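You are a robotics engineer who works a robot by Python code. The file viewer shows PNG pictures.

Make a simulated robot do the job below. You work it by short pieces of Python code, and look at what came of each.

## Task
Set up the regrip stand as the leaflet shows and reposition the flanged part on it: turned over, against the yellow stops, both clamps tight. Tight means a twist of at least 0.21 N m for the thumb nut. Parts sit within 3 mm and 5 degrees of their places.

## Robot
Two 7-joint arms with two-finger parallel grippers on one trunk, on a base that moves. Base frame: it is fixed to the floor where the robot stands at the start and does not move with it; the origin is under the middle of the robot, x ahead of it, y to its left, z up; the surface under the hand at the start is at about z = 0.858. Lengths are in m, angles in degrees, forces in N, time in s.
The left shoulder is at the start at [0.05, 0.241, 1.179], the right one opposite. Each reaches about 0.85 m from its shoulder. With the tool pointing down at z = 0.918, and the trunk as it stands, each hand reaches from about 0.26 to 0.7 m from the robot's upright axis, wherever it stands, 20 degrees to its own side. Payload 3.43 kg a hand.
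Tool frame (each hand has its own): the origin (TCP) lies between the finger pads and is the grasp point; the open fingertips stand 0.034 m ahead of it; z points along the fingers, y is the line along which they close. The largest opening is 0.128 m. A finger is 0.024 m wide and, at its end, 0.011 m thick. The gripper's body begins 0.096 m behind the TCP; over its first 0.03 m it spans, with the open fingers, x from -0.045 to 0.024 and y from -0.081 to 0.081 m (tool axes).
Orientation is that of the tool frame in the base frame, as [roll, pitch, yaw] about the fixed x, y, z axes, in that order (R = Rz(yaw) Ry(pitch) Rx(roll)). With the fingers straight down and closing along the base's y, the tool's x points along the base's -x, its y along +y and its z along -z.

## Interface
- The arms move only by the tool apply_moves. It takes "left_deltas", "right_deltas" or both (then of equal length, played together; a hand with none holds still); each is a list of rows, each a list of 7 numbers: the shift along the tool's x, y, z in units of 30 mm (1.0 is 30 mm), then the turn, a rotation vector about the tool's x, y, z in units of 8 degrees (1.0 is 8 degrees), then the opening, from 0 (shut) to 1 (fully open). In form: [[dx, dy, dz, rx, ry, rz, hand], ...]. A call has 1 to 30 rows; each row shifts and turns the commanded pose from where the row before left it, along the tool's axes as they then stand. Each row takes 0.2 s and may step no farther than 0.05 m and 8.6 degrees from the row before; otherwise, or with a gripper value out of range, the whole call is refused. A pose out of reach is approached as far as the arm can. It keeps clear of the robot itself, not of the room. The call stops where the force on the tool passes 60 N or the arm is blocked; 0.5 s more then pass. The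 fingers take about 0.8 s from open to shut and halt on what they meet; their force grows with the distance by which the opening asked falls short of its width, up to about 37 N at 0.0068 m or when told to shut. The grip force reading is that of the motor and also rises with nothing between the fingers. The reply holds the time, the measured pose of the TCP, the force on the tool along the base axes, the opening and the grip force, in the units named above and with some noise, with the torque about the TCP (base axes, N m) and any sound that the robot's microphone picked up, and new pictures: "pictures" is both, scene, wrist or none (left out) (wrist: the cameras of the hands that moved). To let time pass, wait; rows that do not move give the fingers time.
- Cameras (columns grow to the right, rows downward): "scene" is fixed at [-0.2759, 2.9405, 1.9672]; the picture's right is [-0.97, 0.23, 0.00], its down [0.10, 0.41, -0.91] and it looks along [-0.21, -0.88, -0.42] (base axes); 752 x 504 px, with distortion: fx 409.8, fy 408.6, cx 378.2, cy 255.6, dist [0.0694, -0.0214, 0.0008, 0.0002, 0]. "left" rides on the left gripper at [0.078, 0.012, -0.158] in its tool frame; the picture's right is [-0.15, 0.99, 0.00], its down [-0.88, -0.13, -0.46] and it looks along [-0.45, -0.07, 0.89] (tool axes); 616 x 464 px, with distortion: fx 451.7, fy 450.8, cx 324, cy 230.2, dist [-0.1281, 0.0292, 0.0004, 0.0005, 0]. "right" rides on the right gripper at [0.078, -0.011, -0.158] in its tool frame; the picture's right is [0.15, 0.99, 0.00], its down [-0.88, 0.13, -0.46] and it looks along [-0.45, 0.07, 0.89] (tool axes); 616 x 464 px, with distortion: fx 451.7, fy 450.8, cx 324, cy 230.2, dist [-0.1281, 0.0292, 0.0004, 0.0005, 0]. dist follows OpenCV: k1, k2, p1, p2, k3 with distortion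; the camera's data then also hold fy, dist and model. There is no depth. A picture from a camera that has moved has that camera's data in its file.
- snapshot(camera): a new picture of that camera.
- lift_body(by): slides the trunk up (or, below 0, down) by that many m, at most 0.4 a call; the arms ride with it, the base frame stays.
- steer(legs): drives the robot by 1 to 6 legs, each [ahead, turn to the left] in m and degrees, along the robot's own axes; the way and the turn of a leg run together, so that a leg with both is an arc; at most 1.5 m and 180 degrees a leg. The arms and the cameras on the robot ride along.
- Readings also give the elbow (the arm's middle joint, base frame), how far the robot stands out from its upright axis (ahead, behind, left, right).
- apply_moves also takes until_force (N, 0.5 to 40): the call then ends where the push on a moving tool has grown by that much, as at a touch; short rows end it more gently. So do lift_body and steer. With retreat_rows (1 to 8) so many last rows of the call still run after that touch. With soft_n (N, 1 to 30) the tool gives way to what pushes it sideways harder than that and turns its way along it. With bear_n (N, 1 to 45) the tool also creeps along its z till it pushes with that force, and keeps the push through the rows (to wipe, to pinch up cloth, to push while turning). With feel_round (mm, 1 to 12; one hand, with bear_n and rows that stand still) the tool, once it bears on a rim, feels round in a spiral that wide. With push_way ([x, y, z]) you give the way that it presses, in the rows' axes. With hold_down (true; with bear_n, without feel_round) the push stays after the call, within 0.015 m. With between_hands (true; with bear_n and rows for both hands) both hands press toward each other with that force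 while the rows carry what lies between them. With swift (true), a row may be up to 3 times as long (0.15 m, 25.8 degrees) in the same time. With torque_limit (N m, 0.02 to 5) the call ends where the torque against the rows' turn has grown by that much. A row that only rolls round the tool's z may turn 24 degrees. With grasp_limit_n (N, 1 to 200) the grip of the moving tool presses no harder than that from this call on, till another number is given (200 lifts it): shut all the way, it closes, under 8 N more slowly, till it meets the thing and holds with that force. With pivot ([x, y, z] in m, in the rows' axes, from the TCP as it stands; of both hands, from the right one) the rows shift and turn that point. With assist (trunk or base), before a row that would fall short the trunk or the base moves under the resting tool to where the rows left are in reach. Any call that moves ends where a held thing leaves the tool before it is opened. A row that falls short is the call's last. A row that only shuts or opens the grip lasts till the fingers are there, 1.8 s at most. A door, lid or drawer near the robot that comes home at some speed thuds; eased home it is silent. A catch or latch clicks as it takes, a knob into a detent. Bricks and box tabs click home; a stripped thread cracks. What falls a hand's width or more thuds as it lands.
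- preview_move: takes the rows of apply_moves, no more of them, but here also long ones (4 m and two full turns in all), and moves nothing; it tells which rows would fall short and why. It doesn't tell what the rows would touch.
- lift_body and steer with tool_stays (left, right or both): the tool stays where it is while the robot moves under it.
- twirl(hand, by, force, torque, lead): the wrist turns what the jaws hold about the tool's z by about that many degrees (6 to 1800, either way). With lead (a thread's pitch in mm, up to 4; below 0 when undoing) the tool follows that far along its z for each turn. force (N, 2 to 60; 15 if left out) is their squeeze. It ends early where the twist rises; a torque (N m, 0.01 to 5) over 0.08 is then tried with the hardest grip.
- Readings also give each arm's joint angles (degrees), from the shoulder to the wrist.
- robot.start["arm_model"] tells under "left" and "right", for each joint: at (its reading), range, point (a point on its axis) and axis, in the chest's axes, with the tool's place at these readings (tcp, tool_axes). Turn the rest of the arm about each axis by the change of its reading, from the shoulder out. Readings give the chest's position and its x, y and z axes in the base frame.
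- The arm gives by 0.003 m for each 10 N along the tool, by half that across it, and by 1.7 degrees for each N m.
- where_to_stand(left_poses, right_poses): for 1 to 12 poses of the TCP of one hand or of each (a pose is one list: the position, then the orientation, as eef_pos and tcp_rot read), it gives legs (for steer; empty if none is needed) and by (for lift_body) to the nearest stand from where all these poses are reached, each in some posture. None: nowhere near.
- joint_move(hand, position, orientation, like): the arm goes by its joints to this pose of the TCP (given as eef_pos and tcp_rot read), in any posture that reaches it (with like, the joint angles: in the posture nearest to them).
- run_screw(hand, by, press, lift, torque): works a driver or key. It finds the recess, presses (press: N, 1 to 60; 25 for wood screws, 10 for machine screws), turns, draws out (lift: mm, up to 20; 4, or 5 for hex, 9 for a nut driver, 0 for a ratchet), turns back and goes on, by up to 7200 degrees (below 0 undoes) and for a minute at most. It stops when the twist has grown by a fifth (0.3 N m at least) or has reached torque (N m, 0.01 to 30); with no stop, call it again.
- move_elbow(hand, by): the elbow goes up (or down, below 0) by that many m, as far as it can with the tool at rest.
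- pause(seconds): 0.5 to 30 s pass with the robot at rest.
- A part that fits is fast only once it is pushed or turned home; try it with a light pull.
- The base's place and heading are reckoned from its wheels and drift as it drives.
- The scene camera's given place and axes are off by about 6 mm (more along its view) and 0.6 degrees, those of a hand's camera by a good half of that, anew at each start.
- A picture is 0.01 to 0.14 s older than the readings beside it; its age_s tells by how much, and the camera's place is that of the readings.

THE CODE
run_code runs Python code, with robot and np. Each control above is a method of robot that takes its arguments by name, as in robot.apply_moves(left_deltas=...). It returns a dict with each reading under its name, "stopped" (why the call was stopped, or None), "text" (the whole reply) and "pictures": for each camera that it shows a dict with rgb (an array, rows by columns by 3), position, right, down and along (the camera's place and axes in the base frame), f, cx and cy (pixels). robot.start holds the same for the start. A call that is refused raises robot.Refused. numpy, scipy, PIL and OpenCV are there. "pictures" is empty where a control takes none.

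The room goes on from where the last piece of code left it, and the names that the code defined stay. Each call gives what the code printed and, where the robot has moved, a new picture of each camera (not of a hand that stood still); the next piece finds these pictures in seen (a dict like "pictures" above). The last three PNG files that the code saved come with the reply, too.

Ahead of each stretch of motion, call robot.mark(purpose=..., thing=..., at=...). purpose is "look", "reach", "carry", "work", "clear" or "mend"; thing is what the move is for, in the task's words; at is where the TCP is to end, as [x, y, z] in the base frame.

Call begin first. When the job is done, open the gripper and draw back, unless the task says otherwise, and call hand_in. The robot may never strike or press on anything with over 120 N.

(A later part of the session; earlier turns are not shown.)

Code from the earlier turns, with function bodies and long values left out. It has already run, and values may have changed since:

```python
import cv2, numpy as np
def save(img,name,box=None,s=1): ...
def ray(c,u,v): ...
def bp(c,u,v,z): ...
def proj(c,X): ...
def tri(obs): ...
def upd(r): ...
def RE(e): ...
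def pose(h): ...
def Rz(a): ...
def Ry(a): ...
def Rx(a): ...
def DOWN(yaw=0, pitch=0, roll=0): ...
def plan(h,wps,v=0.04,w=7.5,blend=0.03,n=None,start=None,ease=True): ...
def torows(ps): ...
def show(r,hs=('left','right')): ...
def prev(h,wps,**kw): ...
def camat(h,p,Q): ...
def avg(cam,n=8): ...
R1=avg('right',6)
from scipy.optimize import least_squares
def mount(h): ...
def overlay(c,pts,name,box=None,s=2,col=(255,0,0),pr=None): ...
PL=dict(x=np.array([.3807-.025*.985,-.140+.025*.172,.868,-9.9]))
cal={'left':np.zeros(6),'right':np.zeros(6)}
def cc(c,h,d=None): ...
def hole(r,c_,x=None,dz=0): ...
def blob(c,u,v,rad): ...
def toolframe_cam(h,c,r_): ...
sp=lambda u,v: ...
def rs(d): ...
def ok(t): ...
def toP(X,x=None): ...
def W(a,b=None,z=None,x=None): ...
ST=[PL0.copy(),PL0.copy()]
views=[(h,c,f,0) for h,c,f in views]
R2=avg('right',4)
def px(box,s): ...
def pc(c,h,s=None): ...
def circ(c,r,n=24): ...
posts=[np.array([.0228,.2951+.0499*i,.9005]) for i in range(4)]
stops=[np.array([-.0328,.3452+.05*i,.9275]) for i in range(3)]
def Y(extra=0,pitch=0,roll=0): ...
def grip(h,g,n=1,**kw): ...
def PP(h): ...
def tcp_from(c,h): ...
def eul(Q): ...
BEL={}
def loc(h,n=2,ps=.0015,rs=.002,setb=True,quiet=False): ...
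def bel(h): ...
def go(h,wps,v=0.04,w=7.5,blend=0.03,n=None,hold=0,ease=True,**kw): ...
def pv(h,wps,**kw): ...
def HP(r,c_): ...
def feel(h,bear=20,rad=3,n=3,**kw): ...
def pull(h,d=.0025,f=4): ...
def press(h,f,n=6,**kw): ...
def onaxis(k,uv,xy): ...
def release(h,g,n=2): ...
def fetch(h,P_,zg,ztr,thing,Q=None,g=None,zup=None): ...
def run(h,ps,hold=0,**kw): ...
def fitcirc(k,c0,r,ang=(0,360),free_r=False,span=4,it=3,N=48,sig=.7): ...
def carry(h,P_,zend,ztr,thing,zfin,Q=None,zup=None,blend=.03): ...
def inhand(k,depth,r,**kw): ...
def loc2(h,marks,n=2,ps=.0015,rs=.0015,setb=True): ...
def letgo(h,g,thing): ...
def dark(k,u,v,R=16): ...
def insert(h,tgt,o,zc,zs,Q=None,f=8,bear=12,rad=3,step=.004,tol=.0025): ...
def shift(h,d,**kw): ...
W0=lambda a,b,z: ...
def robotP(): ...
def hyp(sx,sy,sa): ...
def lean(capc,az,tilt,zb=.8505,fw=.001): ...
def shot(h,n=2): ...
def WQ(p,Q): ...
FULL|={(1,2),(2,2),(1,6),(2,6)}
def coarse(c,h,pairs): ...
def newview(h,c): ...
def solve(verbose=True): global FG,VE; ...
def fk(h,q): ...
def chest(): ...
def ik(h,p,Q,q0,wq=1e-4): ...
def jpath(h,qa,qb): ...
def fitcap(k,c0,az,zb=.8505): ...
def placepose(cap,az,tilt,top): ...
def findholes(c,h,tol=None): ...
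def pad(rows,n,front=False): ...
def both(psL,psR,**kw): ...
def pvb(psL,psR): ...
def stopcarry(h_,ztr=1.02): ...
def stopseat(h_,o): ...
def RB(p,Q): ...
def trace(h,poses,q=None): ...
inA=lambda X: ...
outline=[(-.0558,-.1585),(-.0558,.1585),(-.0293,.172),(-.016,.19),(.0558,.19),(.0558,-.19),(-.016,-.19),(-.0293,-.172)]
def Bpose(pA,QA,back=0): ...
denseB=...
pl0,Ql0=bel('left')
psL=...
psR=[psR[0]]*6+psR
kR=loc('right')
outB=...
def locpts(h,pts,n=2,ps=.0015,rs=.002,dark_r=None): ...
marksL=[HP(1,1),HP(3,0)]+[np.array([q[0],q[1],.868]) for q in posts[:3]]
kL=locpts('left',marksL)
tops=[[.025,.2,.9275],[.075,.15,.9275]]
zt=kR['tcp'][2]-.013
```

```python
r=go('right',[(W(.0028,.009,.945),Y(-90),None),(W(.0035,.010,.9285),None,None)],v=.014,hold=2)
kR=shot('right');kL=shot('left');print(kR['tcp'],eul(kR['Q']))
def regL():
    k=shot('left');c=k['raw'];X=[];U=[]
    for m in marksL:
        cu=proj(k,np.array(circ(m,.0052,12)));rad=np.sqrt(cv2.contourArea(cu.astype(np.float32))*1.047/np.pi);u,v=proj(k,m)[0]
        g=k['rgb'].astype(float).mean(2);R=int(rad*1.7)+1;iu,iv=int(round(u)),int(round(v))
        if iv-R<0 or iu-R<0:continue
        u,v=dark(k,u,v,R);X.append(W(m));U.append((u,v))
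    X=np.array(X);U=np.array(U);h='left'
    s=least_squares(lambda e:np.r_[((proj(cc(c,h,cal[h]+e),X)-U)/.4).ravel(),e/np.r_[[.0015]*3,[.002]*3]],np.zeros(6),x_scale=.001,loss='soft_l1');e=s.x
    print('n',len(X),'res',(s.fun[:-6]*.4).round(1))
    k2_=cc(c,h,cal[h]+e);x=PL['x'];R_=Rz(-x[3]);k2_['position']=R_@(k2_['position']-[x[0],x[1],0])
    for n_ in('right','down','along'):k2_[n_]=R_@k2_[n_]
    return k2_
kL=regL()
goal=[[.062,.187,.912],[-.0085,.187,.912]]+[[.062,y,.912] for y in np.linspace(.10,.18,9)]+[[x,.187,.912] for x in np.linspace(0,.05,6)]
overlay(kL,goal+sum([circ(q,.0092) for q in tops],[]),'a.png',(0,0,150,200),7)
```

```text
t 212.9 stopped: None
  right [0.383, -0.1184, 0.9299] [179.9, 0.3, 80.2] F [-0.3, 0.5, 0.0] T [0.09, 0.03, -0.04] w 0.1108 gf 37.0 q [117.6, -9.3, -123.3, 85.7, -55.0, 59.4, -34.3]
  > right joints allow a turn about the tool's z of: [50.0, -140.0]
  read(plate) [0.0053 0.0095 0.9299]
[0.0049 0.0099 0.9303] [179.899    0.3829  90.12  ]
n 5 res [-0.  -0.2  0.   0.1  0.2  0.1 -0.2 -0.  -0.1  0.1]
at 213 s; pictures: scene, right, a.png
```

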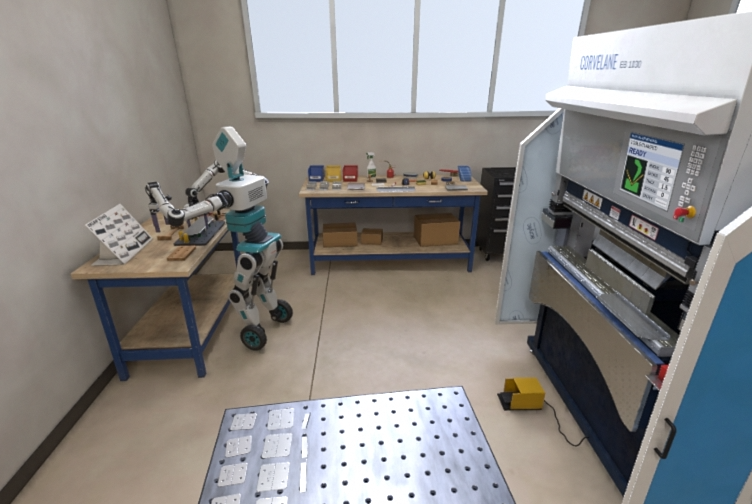

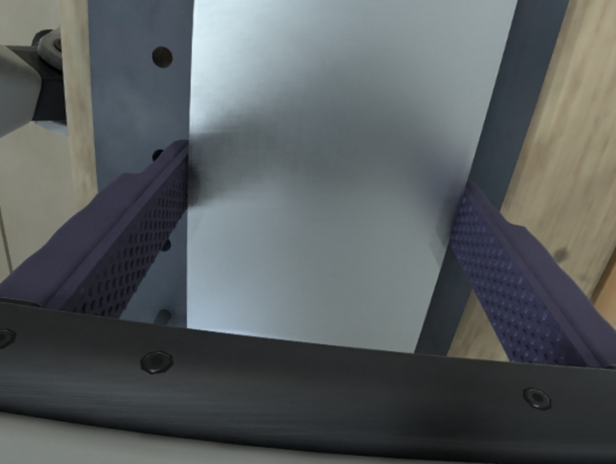

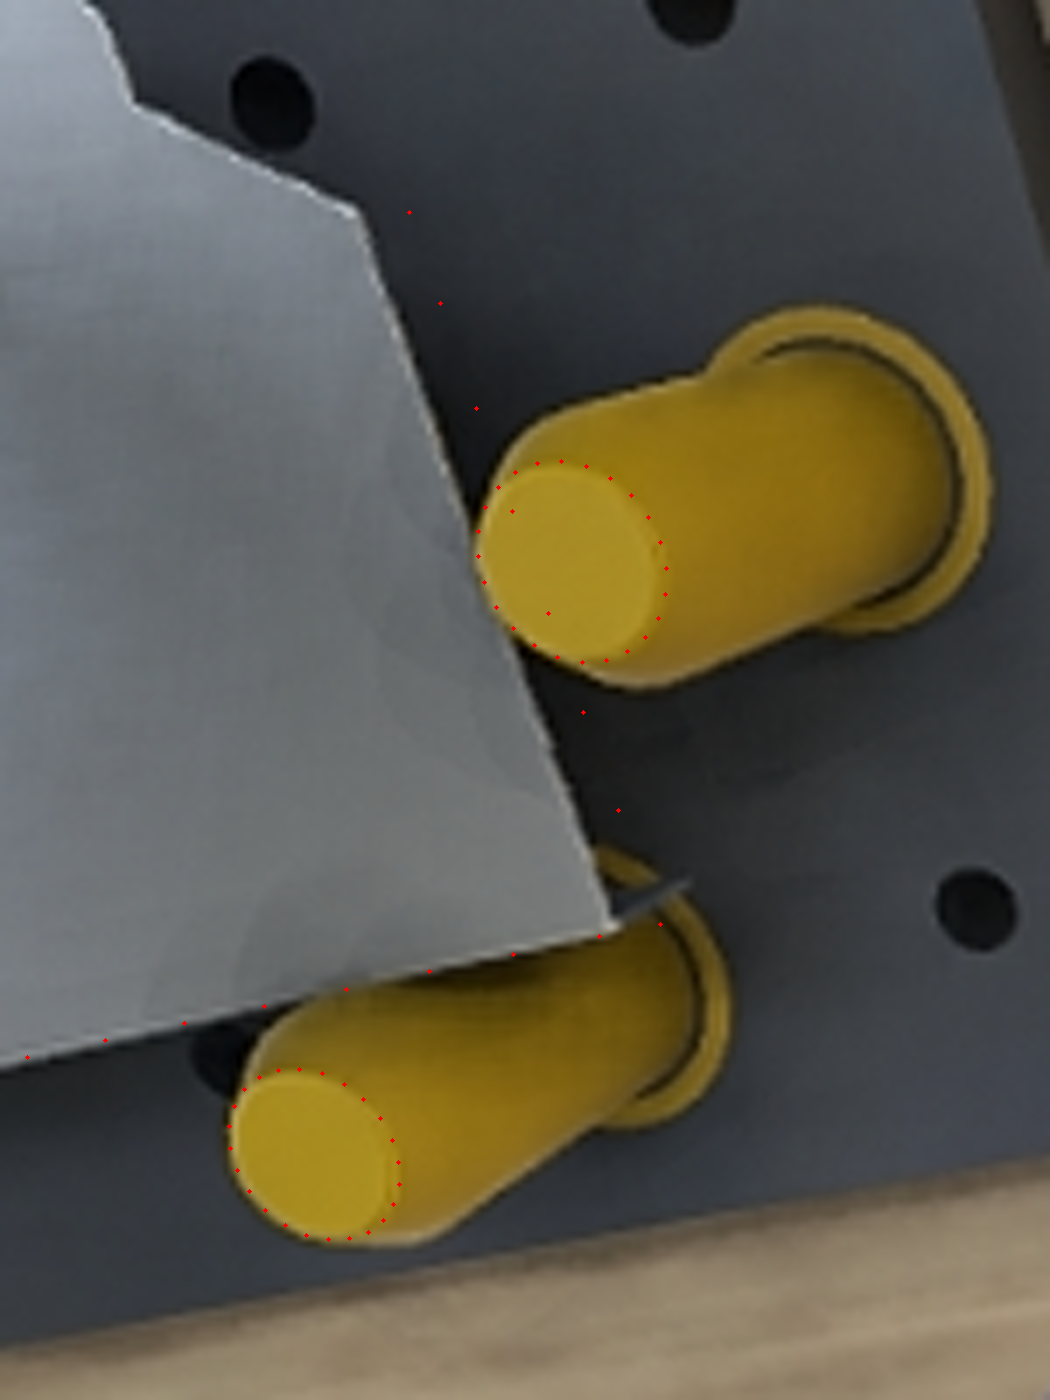

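```python
a=px((0,0),7);zc=(kR['tcp']+outB[4]@kR['Q'].T)[2];cn=bp(kL,*a(616,930),zc);print(cn,bp(kL,*a(357,210),zc))
def corr(h,k,Qd):
    M=Rz(PL['x'][3]);return M@(Qd@k['Q'].T)@M.T@bel(h)[1]
dx=.062-cn[0]+.0010;dy=.187-cn[1]+.0008;print(dx,dy)
p0,Q0=bel('right');M=Rz(PL['x'][3])
robot.mark(purpose='work',thing='flanged part',at=W(.0065,.0125,.925).tolist())
r=go('right',[(p0+M@[dx*.3,dy*.4,-.0035],corr('right',kR,DOWN(-90)),None),(p0+M@[dx,dy,-.0040],None,None)],n=4,ease=False,hold=3)
print('F plate',M.T@r['right_force'],'T',M.T@r['right_ft_torque'])
kR=shot('right');kL=regL();print(kR['tcp'],eul(kR['Q']))
overlay(kL,goal+sum([circ(q,.0092) for q in tops],[]),'a.png',(0,0,150,200),7)
```

```text
[0.061  0.1846 0.9163] [-0.0095  0.1844  0.9163]
0.0020029943229292876 0.0031568272323835903
t 214.4 stopped: None
  right [0.3833, -0.1157, 0.9285] [-179.7, -0.3, 79.9] F [-5.0, -0.9, 0.2] T [0.23, 0.04, -0.07] w 0.1108 gf 37.4 q [116.7, -9.4, -123.2, 84.8, -54.8, 59.3, -34.5]
  > right joints allow a turn about the tool's z of: [50.0, -140.0]
  read(plate) [0.0052 0.0122 0.9285]
F plate [-4.7735 -1.7388  0.2   ] T [ 0.2198  0.0786 -0.07  ]
n 5 res [-0.1 -0.1  0.3  0.1  0.1  0.  -0.1 -0.  -0.1  0. ]
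[0.0054 0.0132 0.9283] [-179.7278   -0.2525   89.7398]
at 214 s; pictures: scene, a.png
```

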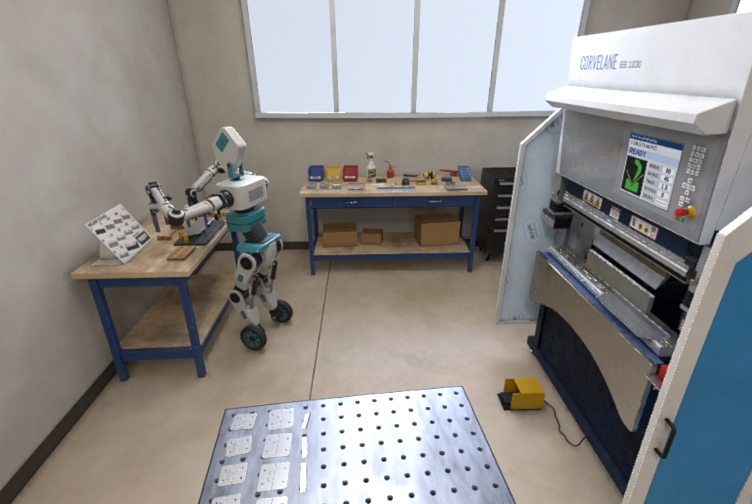

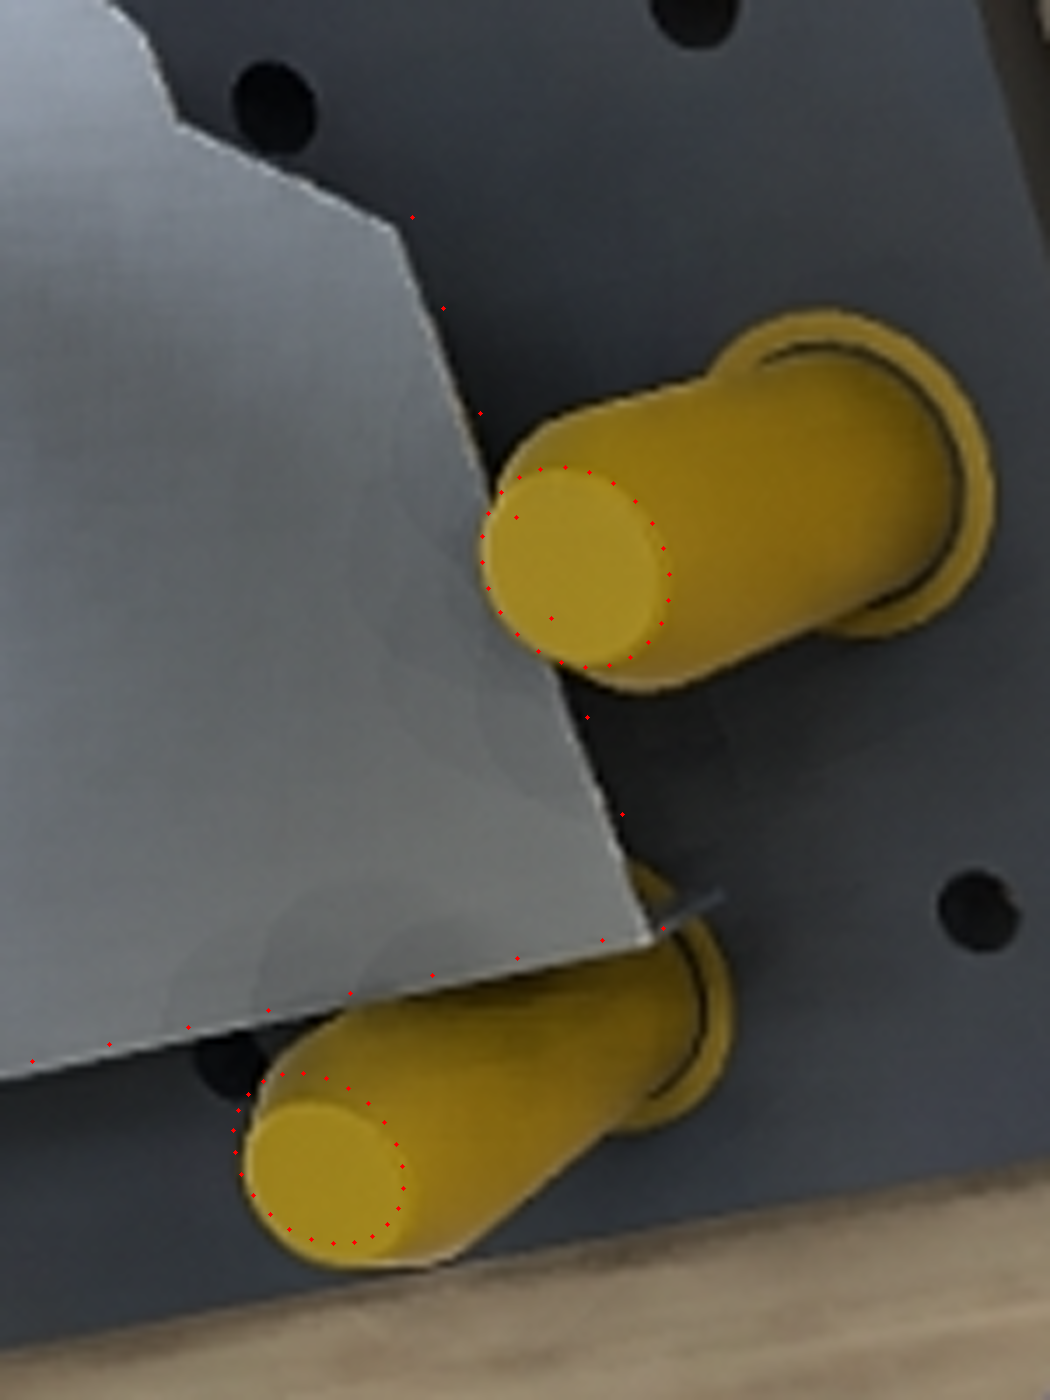

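```python
r=shift('right',[-.0019,0,0],n=2,ease=False,hold=3)
print('F plate',M.T@r['right_force'],'T',M.T@r['right_ft_torque'])
kR=shot('right');kL=regL();print(kR['tcp'],eul(kR['Q']))
overlay(kL,goal+sum([circ(q,.0092) for q in tops],[]),'a.png',(0,0,150,200),7)
```

```text
t 216.0 stopped: None
  right [0.3836, -0.1157, 0.928] [180.0, -0.3, 80.0] F [2.0, -0.7, 1.0] T [0.23, -0.01, -0.07] w 0.1108 gf 37.0 q [117.0, -9.3, -123.3, 85.5, -55.1, 58.9, -34.1]
  > right joints allow a turn about the tool's z of: [50.0, -140.0]
  read(plate) [0.0055 0.0123 0.928 ]
F plate [ 2.09  -0.349  1.   ] T [ 0.2283  0.0293 -0.07  ]
n 5 res [-0.1  0.   0.2 -0.   0.1  0.  -0.2  0.  -0.  -0. ]
[0.0048 0.0124 0.9282] [179.9354  -0.2874  89.9085]
at 216 s; pictures: scene, a.png
```

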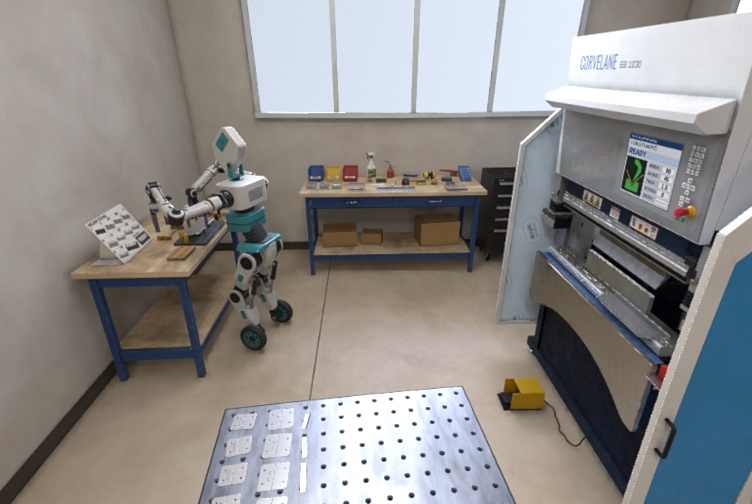

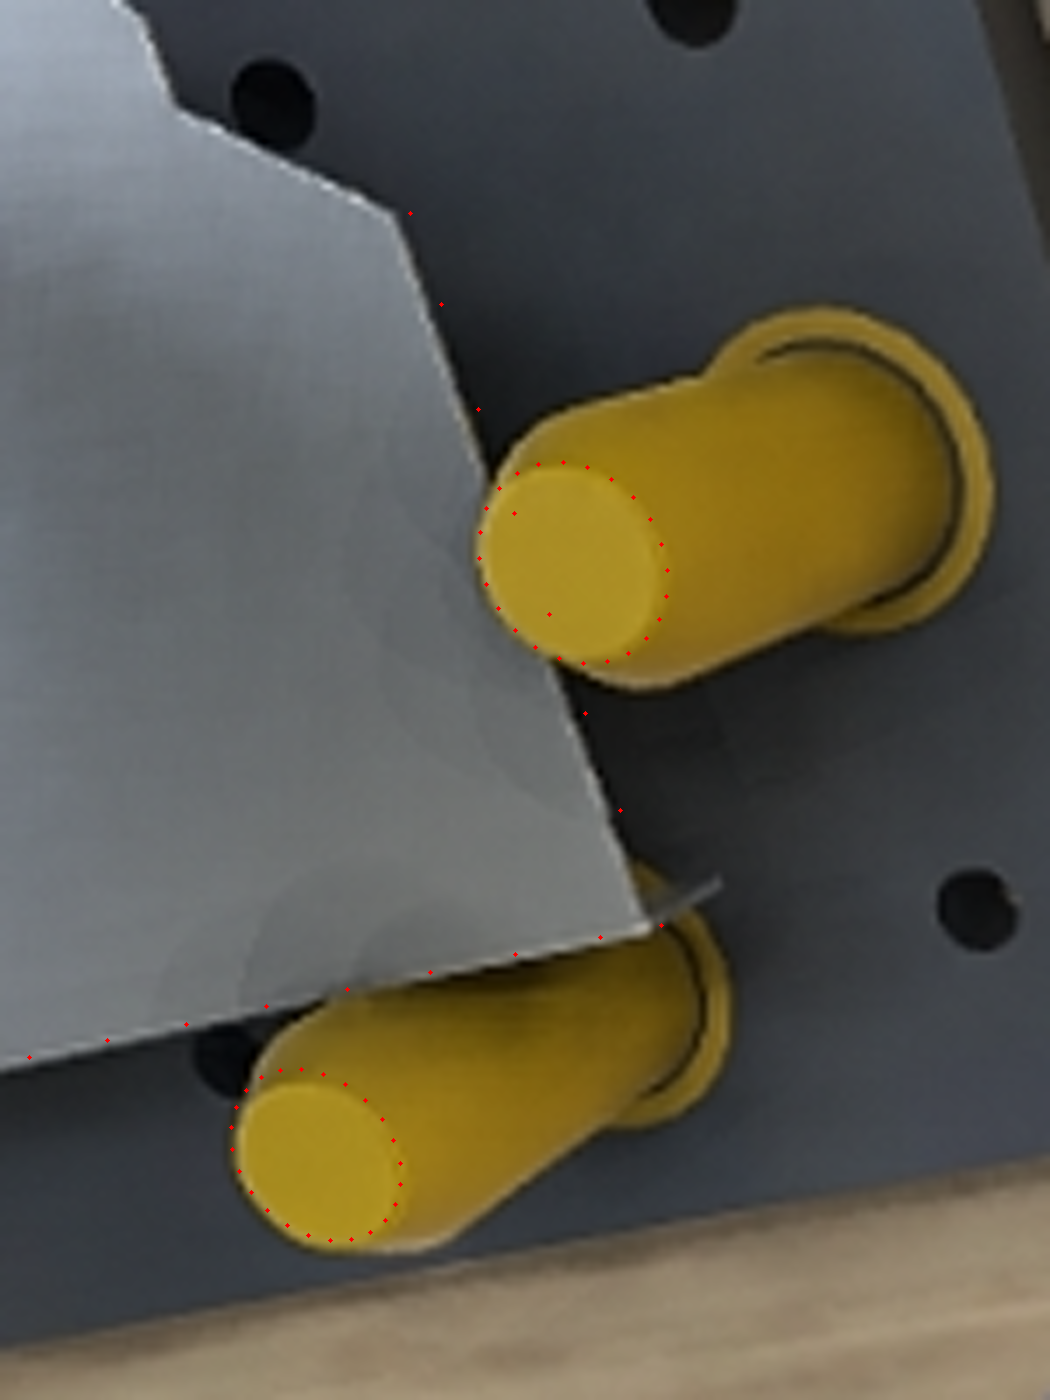

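```python
p0,Q0=bel('right');Qn=M@Rx(.5)@M.T@Q0
r=go('right',[(p0+[0,0,.003],Qn,None),(p0+M@[0,.0014,.003],None,None)],n=3,ease=False,hold=3)
print('F plate',M.T@r['right_force'],'T',M.T@r['right_ft_torque'])
kR=shot('right');kL=regL();print(kR['tcp'],eul(kR['Q']))
overlay(kL,goal+sum([circ(q,.0092) for q in tops],[]),'a.png',(0,0,150,200),7)
```

```text
t 218.1 stopped: None
  right [0.384, -0.115, 0.9293] [-179.6, -0.5, 80.3] F [-0.5, -0.5, 0.3] T [0.05, 0.02, -0.08] w 0.1108 gf 37.1 q [116.8, -9.3, -122.9, 85.1, -54.8, 59.3, -34.5]
  > right joints allow a turn about the tool's z of: [50.0, -140.0]
  read(plate) [0.0057 0.0131 0.9293]
F plate [-0.4075 -0.5779  0.3   ] T [ 0.0459  0.0282 -0.08  ]
n 5 res [-0.2  0.5  0.1 -0.3  0.3 -0.1 -0.1 -0.  -0.1  0.1]
[0.0041 0.0149 0.9293] [-179.6236   -0.4974   90.0862]
at 218 s; pictures: scene, a.png
```

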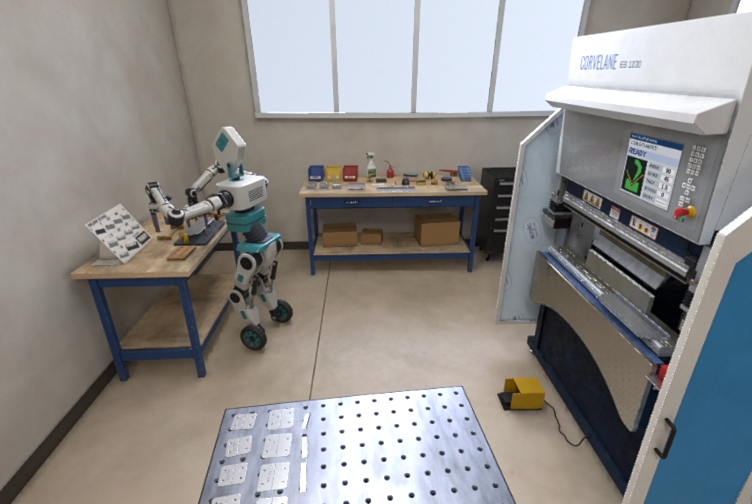

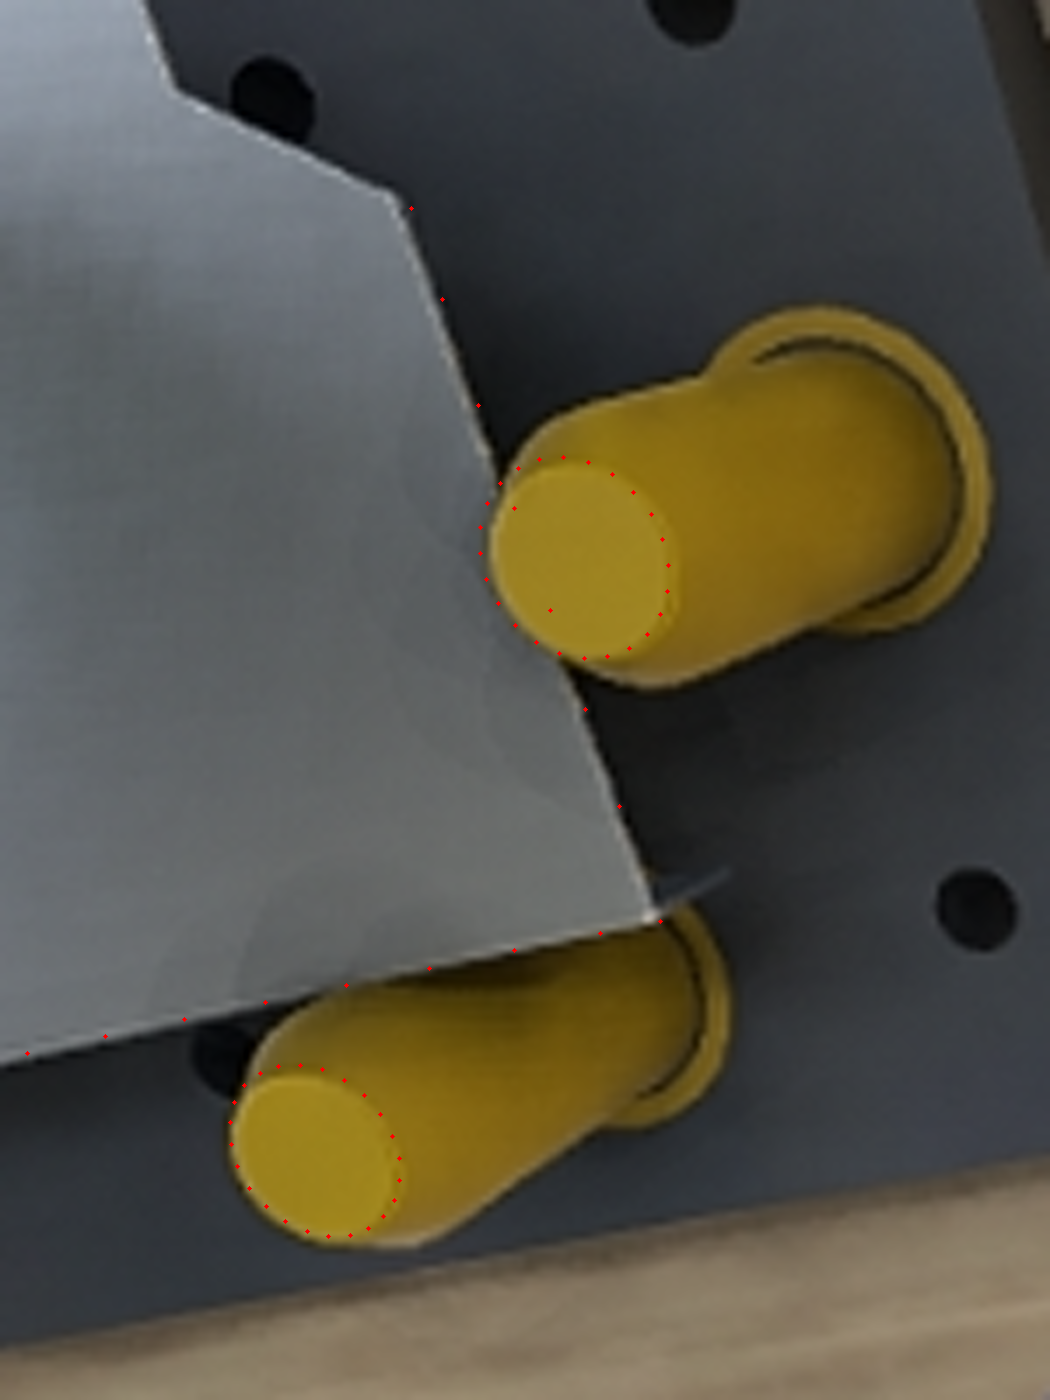

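```python
r=shift('right',[0,-.0004,-.0045],n=3,ease=False,hold=3)
print('F plate',M.T@r['right_force'],'T',M.T@r['right_ft_torque'])
kR=shot('right');kL=regL();print(kR['tcp'],eul(kR['Q']))
overlay(kL,goal+sum([circ(q,.0092) for q in tops],[]),'a.png',(0,0,150,200),7)
```

```text
t 219.4 stopped: None
  right [0.3828, -0.114, 0.9278] [179.9, -0.2, 80.2] F [-0.2, 1.7, 1.4] T [-0.2, -0.01, -0.05] w 0.1108 gf 37.0 q [116.8, -9.5, -123.1, 85.3, -55.1, 59.0, -34.2]
  > right joints allow a turn about the tool's z of: [50.0, -140.0]
  read(plate) [0.0044 0.0138 0.9278]
F plate [-0.4867  1.6411  1.4   ] T [-0.1954 -0.0439 -0.05  ]
n 5 res [-0.2  0.6  0.1 -0.3  0.4 -0.1 -0.1 -0.1 -0.1  0.1]
[0.0049 0.015  0.9285] [-179.9768   -0.3019   90.0731]
at 220 s; pictures: scene, a.png
```

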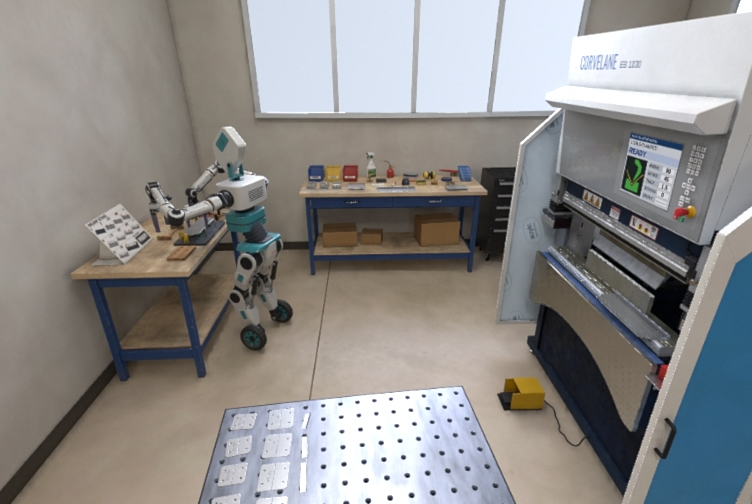

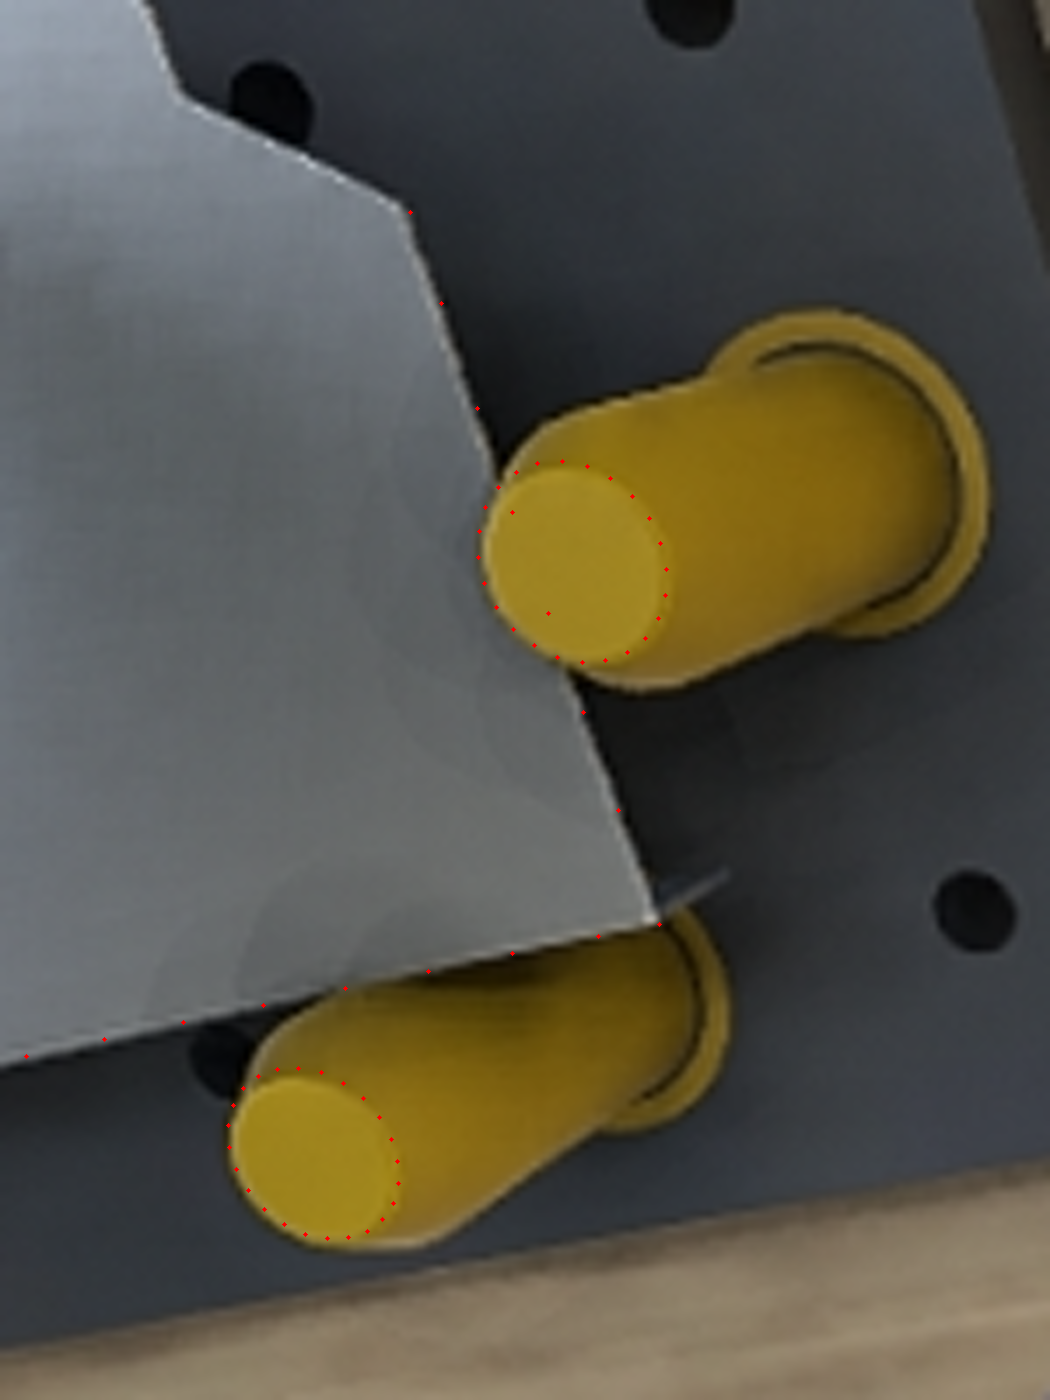

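```python
robot.mark(purpose='clear',thing='flanged part',at=W(0,-.1,1.04).tolist())
r=grip('right',1.0)
kL=regL()
overlay(kL,goal+sum([circ(q,.0092) for q in tops],[]),'a.png',(0,0,150,200),5)
k2r,k1r=pc(R2,'right',1),pc(R1,'right',0);t2=px((185,105),6);t1=px((0,0),6)
print('strapR',tri([(k2r,*t2(504,891)),(k1r,*t1(413,283))]),'\nstrapL',tri([(k2r,*t2(941,838)),(k1r,*t1(909,436))]))
print('washerL',tri([(k2r,*t2(1007,562)),(k1r,*t1(1108,168))]),'\nnutR',tri([(k2r,*t2(513,688)),(k1r,*t1(510,44))]))
print('tray corner',tri([(k2r,*t2(1221,990)),(k1r,*t1(1170,805))]),tri([(k2r,*t2(297,1106)),(k1r,*t1(122,495))]))
print('sleeves',[bp(k2r,*t2(*a),.90) for a in((1108,426),(430,605))],'nutL',bp(k2r,*t2(772,463),.868),'washerR',bp(k2r,*t2(260,440),.866))
print('pegs',[bp(k2r,*t2(*a),.87) for a in((1023,312),(776,347))],'ribs',[bp(k2r,*t2(*a),.864) for a in((485,246),(523,447),(218,288))])
```

```text
t 221.0 stopped: None
  right [0.3838, -0.1143, 0.9253] [-180.0, -0.6, 80.3] F [0.1, -0.6, 0.4] T [-0.01, -0.02, 0.0] w 0.1277 gf 0.1 q [116.5, -9.4, -123.2, 85.4, -55.3, 58.6, -34.2]
  > right joints allow a turn about the tool's z of: [50.0, -140.0]
n 5 res [-0.3  0.5  0.1 -0.3  0.3 -0.1 -0.1  0.  -0.1  0.1]
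strapR (array([ 0.0667, -0.4099,  0.8761]), [array([ 0., -0.]), array([-0.1,  0. ])]) 
strapL (array([ 0.0677, -0.323 ,  0.8752]), [array([ 0., -0.]), array([-0.,  0.])])
washerL (array([ 0.018 , -0.3035,  0.8594]), [array([ 0., -0.]), array([-0.,  0.])]) 
nutR (array([ 0.025 , -0.4003,  0.8721]), [array([-0.,  0.]), array([ 0., -0.])])
tray corner (array([ 0.1228, -0.2698,  0.8575]), [array([-0.2,  0.2]), array([ 0.3, -0.1])]) (array([ 0.123 , -0.4686,  0.8586]), [array([-0.1,  0.1]), array([ 0.2, -0.1])])
sleeves [array([-0.0227, -0.2841,  0.9   ]), array([-0.0062, -0.4064,  0.9   ])] nutL [-0.0119 -0.3445  0.868 ] washerR [-0.0296 -0.4384  0.866 ]
pegs [array([-0.0351, -0.2953,  0.87  ]), array([-0.0348, -0.3403,  0.87  ])] ribs [array([-0.0595, -0.3899,  0.864 ]), array([-0.0203, -0.3904,  0.864 ]), array([-0.0591, -0.4398,  0.864 ])]
at 221 s; pictures: scene, right, a.png
```

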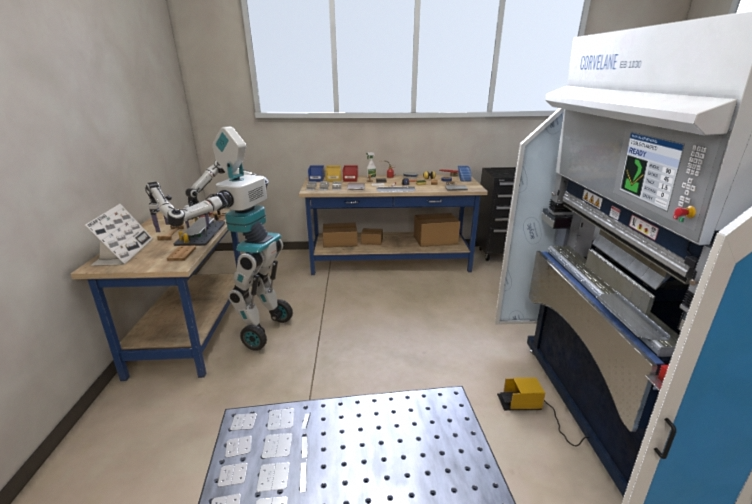

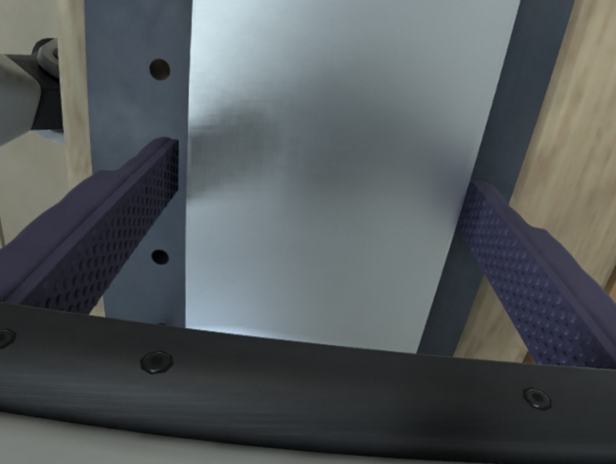

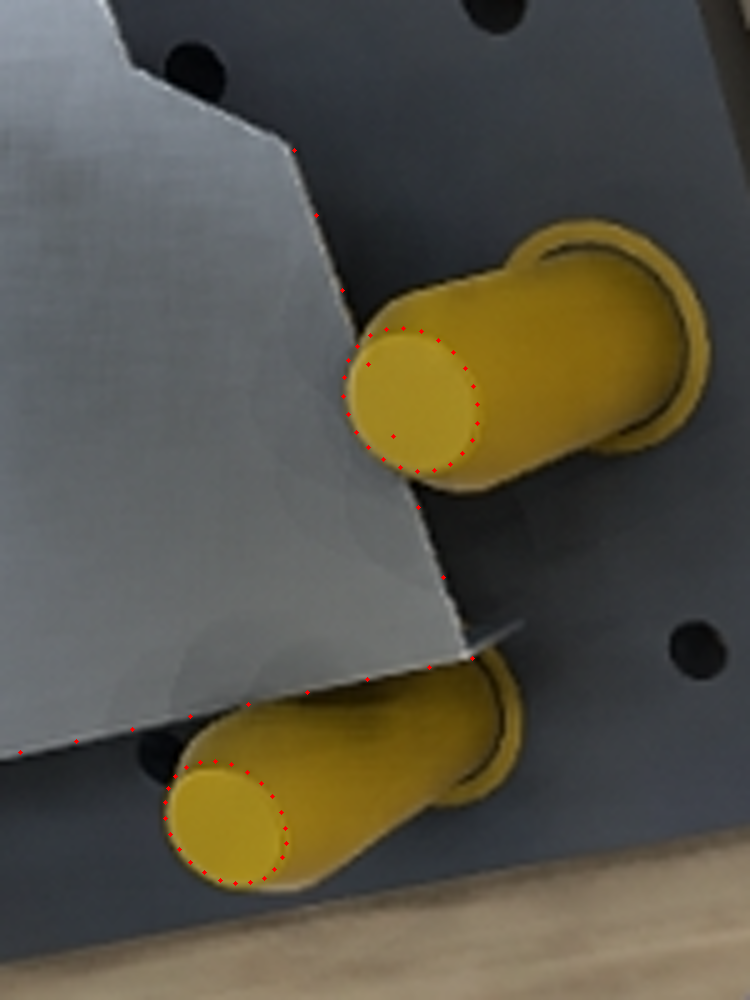

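```python
rp=robotP();p0,Q0=bel('right')
tg=dict(slL=(-.0227,-.284,.918,-10),studL=(-.075,.1,.93,0),studR=(-.075,-.1,.93,0),slR=(-.006,-.406,.918,-10),strapR=(.09,-.41,.90,0),strapL=(.09,-.323,.90,0),wR=(-.03,-.438,.895,-10))
for HD in(rp[2],-10,0,8):
    T=hyp(rp[0],rp[1],HD);o=[]
    for nm,(x,y,z,az) in tg.items():
        a=pv('right',[(p0+[0,0,.1],None,None),(*T([-.02,-.28,1.03],DOWN(-10)),None),(*T([x,y,1.02],DOWN(az)),None),(*T([x,y,z],DOWN(az)),None)],v=.06,w=12)
        o.append(nm+':'+('ok' if a.startswith('every') else a[a.find('(row'):][:62]))
    print(round(HD),o)
```

```text
-21 ['slL:ok', 'studL:ok', 'studR:ok', 'slR:ok', 'strapR:(row 12: joint 7 at its end (1 is at the shoulder); short by 0', 'strapL:ok', 'wR:ok']
-10 ['slL:ok', 'studL:ok', 'studR:ok', 'slR:ok', 'strapR:(row 12: joint 7 at its end (1 is at the shoulder); short by 0', 'strapL:ok', 'wR:ok']
0 ['slL:ok', 'studL:ok', 'studR:ok', 'slR:ok', 'strapR:ok', 'strapL:ok', 'wR:ok']
8 ['slL:ok', 'studL:ok', 'studR:ok', 'slR:ok', 'strapR:ok', 'strapL:ok', 'wR:ok']
at 221 s; pictures: scene
```

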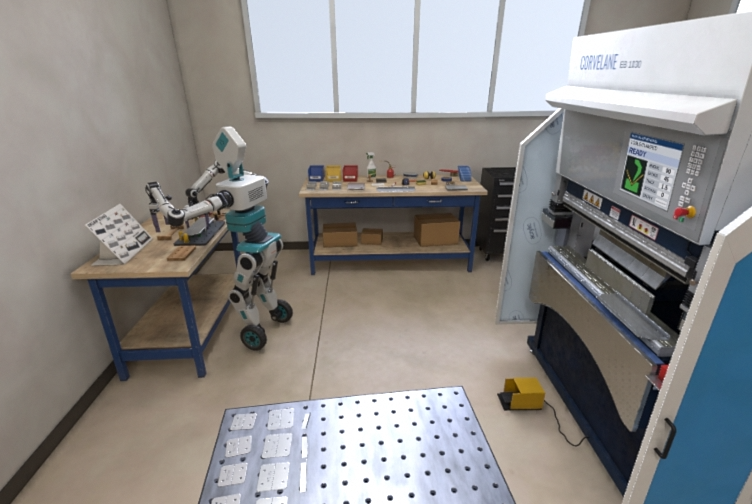

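```python
slL=np.array([-.0227,-.2841,.902]);slR=np.array([-.0062,-.4064,.902])
p0,Q0=bel('right')
robot.mark(purpose='reach',thing='black sleeve',at=W(slL[0],slL[1],.918).tolist())
r=go('right',[(p0+[0,0,.075],None,1.0),(W(slL[0],slL[1],1.0),Y(-8),.5)],blend=.03)
Ra=loc('right')
r=upd(robot.steer(legs=[[0,2-rp[2]]],tool_stays='right'));show(r);BEL.clear()
ST.append(PL['x'].copy());cur=5
R5=avg('right',4)
k=pc(R5,'right');overlay(k,[HP(i,j) for i in range(4) for j in range(9)],'a.png',None,2)
```

```text
t 224.7 stopped: None
  right [0.308, -0.403, 1.0042] [-179.8, 0.1, 162.4] F [0.6, 0.9, -0.4] T [-0.02, -0.02, -0.04] w 0.0689 gf 0.0 q [118.5, 38.1, -118.4, 95.7, -68.8, 78.7, -143.2]
  > right joints allow a turn about the tool's z of: [320.0, -30.0]
  read(plate) [-0.0201 -0.2837  1.0042]
right holes 3 e [-0.      0.0015 -0.0003 -0.0004  0.0001  0.0005] 
  tcp(plate) [-0.0178 -0.2832  1.0038] [-179.87    0.08  172.28] cam-read [-0.019  -0.2832  1.0028] bel [-0.0227 -0.2841  1.    ]
t 228.9 stopped: None
  left [0.4042, 0.3938, 1.059] [-179.8, 0.3, -166.8] F [-0.7, 0.2, 0.4] T [0.0, 0.01, -0.01] w 0.1276 gf 0.0 q [60.0, 80.5, -34.2, 112.7, 95.9, -115.5, 51.9]
  right [0.3066, -0.4028, 1.0044] [-179.9, 0.2, 162.6] F [0.2, -0.2, 1.0] T [-0.02, 0.03, 0.0] w 0.0638 gf 0.0 q [134.6, 79.2, -126.6, 118.4, -80.0, 92.9, -133.3]
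at 229 s; pictures: scene, right, left, a.png
```

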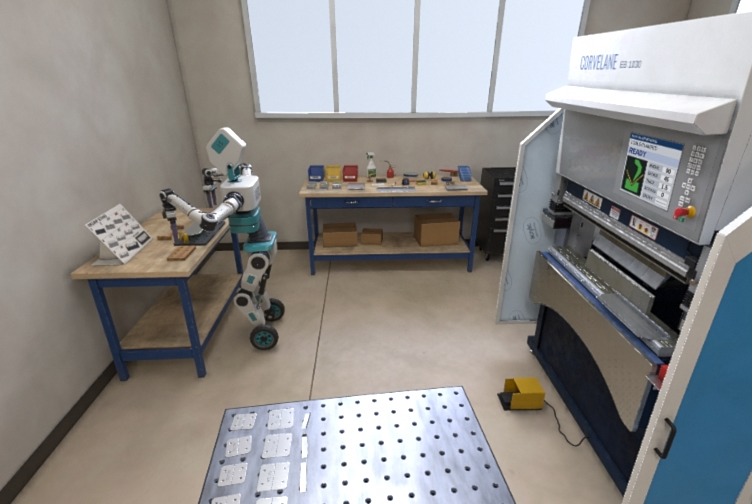

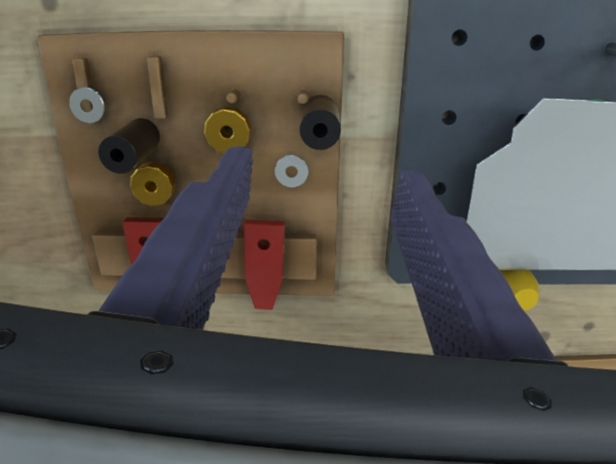

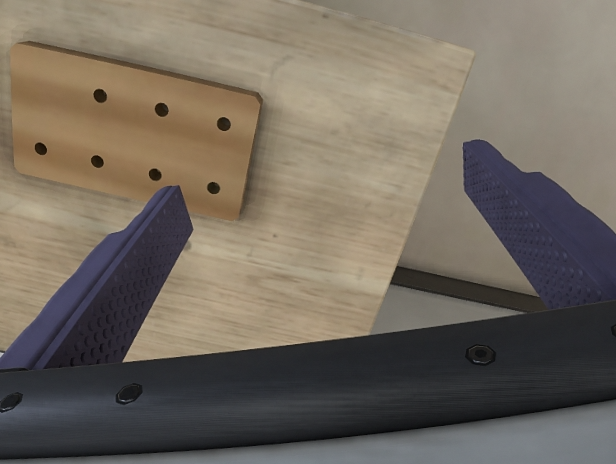

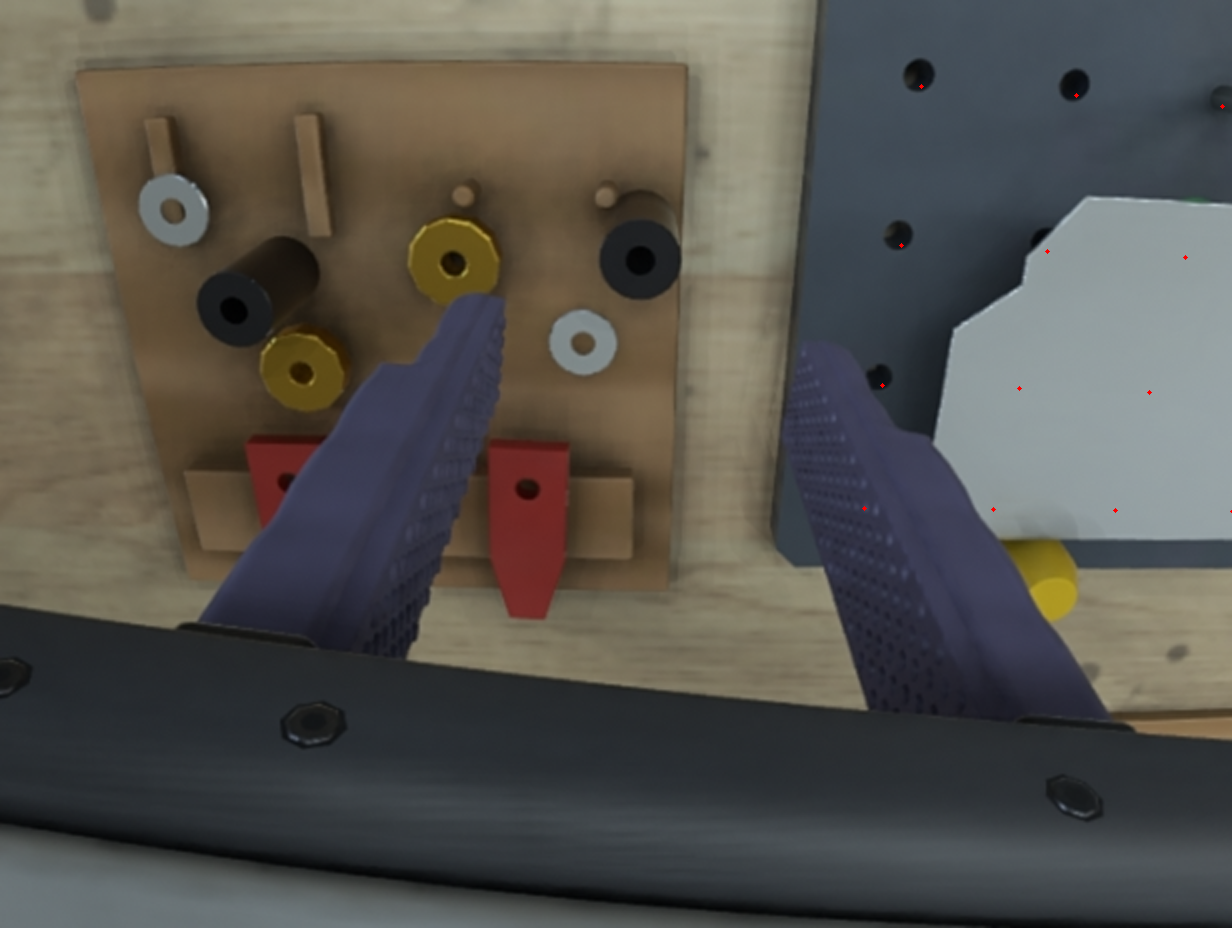

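```python
FULL|={(r_,j) for r_ in(1,2,3) for j in range(1,8)}
coarse(R5,'right',[((0,8),(459.5,37.5)),((0,7),(537,42.5)),((1,8),(449,117.5))])
newview('right',R5)
L5=avg('left',3);f=[]
for q,(u,v) in zip([posts[0],posts[1],posts[3],stops[0],stops[1],stops[2]],[(41,149),(97,161),(214,188),(100,96),(161,110),(223,124)]):
    u,v=dark(L5,u,v,11);f.append((q[0]/.05+1.5,4-q[1]/.05,u,v,0))
views.append(('left',L5,f,cur));solve();print(robotP())
k5=pc(R5,'right');k2r=pc(R2,'right',1);k1r=pc(R1,'right',0)
h5=px((0,0),2)
for nm,a5,a2 in(('slL',(640,260),(1108,426)),('slR',(234,309),(430,605)),('nutL',(453,262),(772,463)),('nutR',(301,372),(513,688)),('wL',(583,343),(1007,562)),('wR',(172,211),(260,440)),('strapL',(527,488),(941,838)),('peg1',(606,196),(1023,312)),('peg2',(463,196),(776,347)),('rib',(306,115),(485,246))):
    print(nm,tri([(k5,*h5(*a5)),(k2r,*t2(*a2))]))
print('part back edge',[bp(k5,*h5(u,v),.912) for u,v in((1100,540),(1225,539))],'near',[bp(k5,*h5(u,v),.912) for u,v in((1088,197),(1225,203))],'end',bp(k5,*h5(954,330),.912))
overlay(k5,circ([.075,-.15,.9275],.0092)+[[.0618,y,.912] for y in np.linspace(-.16,-.08,9)],'a.png',(470,230,616,330),8)
save(R5['rgb'],'b.png',(50,50,350,220),5)
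```

```text
coarse shift [-0.0032 -0.0006  0.    ]
right 3 holes
rms 0.35 plate [  0.3739  -0.1273   0.868  -10.0628] 
calL [ 0.0017  0.001   0.0013 -0.0025 -0.0023  0.0088] 
calR [-0.0027  0.0017  0.0064 -0.0025  0.0089  0.0029] 
FG [-0.0004  0.001  -0.0002] last view [-0.0004 -0.0005 -0.      0.0004 -0.0005  0.0003]
[-0.4004  0.0815  2.3628]
slL (array([-0.0231, -0.2842,  0.9014]), [array([ 0.1, -0. ]), array([-0.,  0.])])
slR (array([-0.0084, -0.4053,  0.9052]), [array([-0. ,  0.1]), array([ 0., -0.])])
nutL (array([-0.015 , -0.3439,  0.876 ]), [array([-0.,  0.]), array([ 0., -0.])])
nutR (array([ 0.024 , -0.3998,  0.8745]), [array([ 0. , -0.2]), array([-0. ,  0.1])])
wL (array([ 0.0177, -0.3035,  0.8602]), [array([ 0.1, -0.1]), array([-0. ,  0.1])])
wR (array([-0.031 , -0.4372,  0.8705]), [array([ 0.1, -0.2]), array([-0. ,  0.1])])
strapL (array([ 0.0659, -0.3229,  0.8785]), [array([-0. , -0.1]), array([0., 0.])])
peg1 (array([-0.0356, -0.2953,  0.8714]), [array([-0.1,  0. ]), array([ 0., -0.])])
peg2 (array([-0.0352, -0.3403,  0.8713]), [array([ 0.1, -0.1]), array([-0. ,  0.1])])
rib (array([-0.0599, -0.3896,  0.8661]), [array([ 0.2, -0.2]), array([-0.1,  0.1])])
part back edge [array([ 0.0641, -0.1288,  0.912 ]), array([ 0.0635, -0.0827,  0.912 ])] near [array([-0.048 , -0.1603,  0.912 ]), array([-0.0488, -0.1186,  0.912 ])] end [-0.0077 -0.1925  0.912 ]
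at 229 s; pictures: a.png, b.png
```

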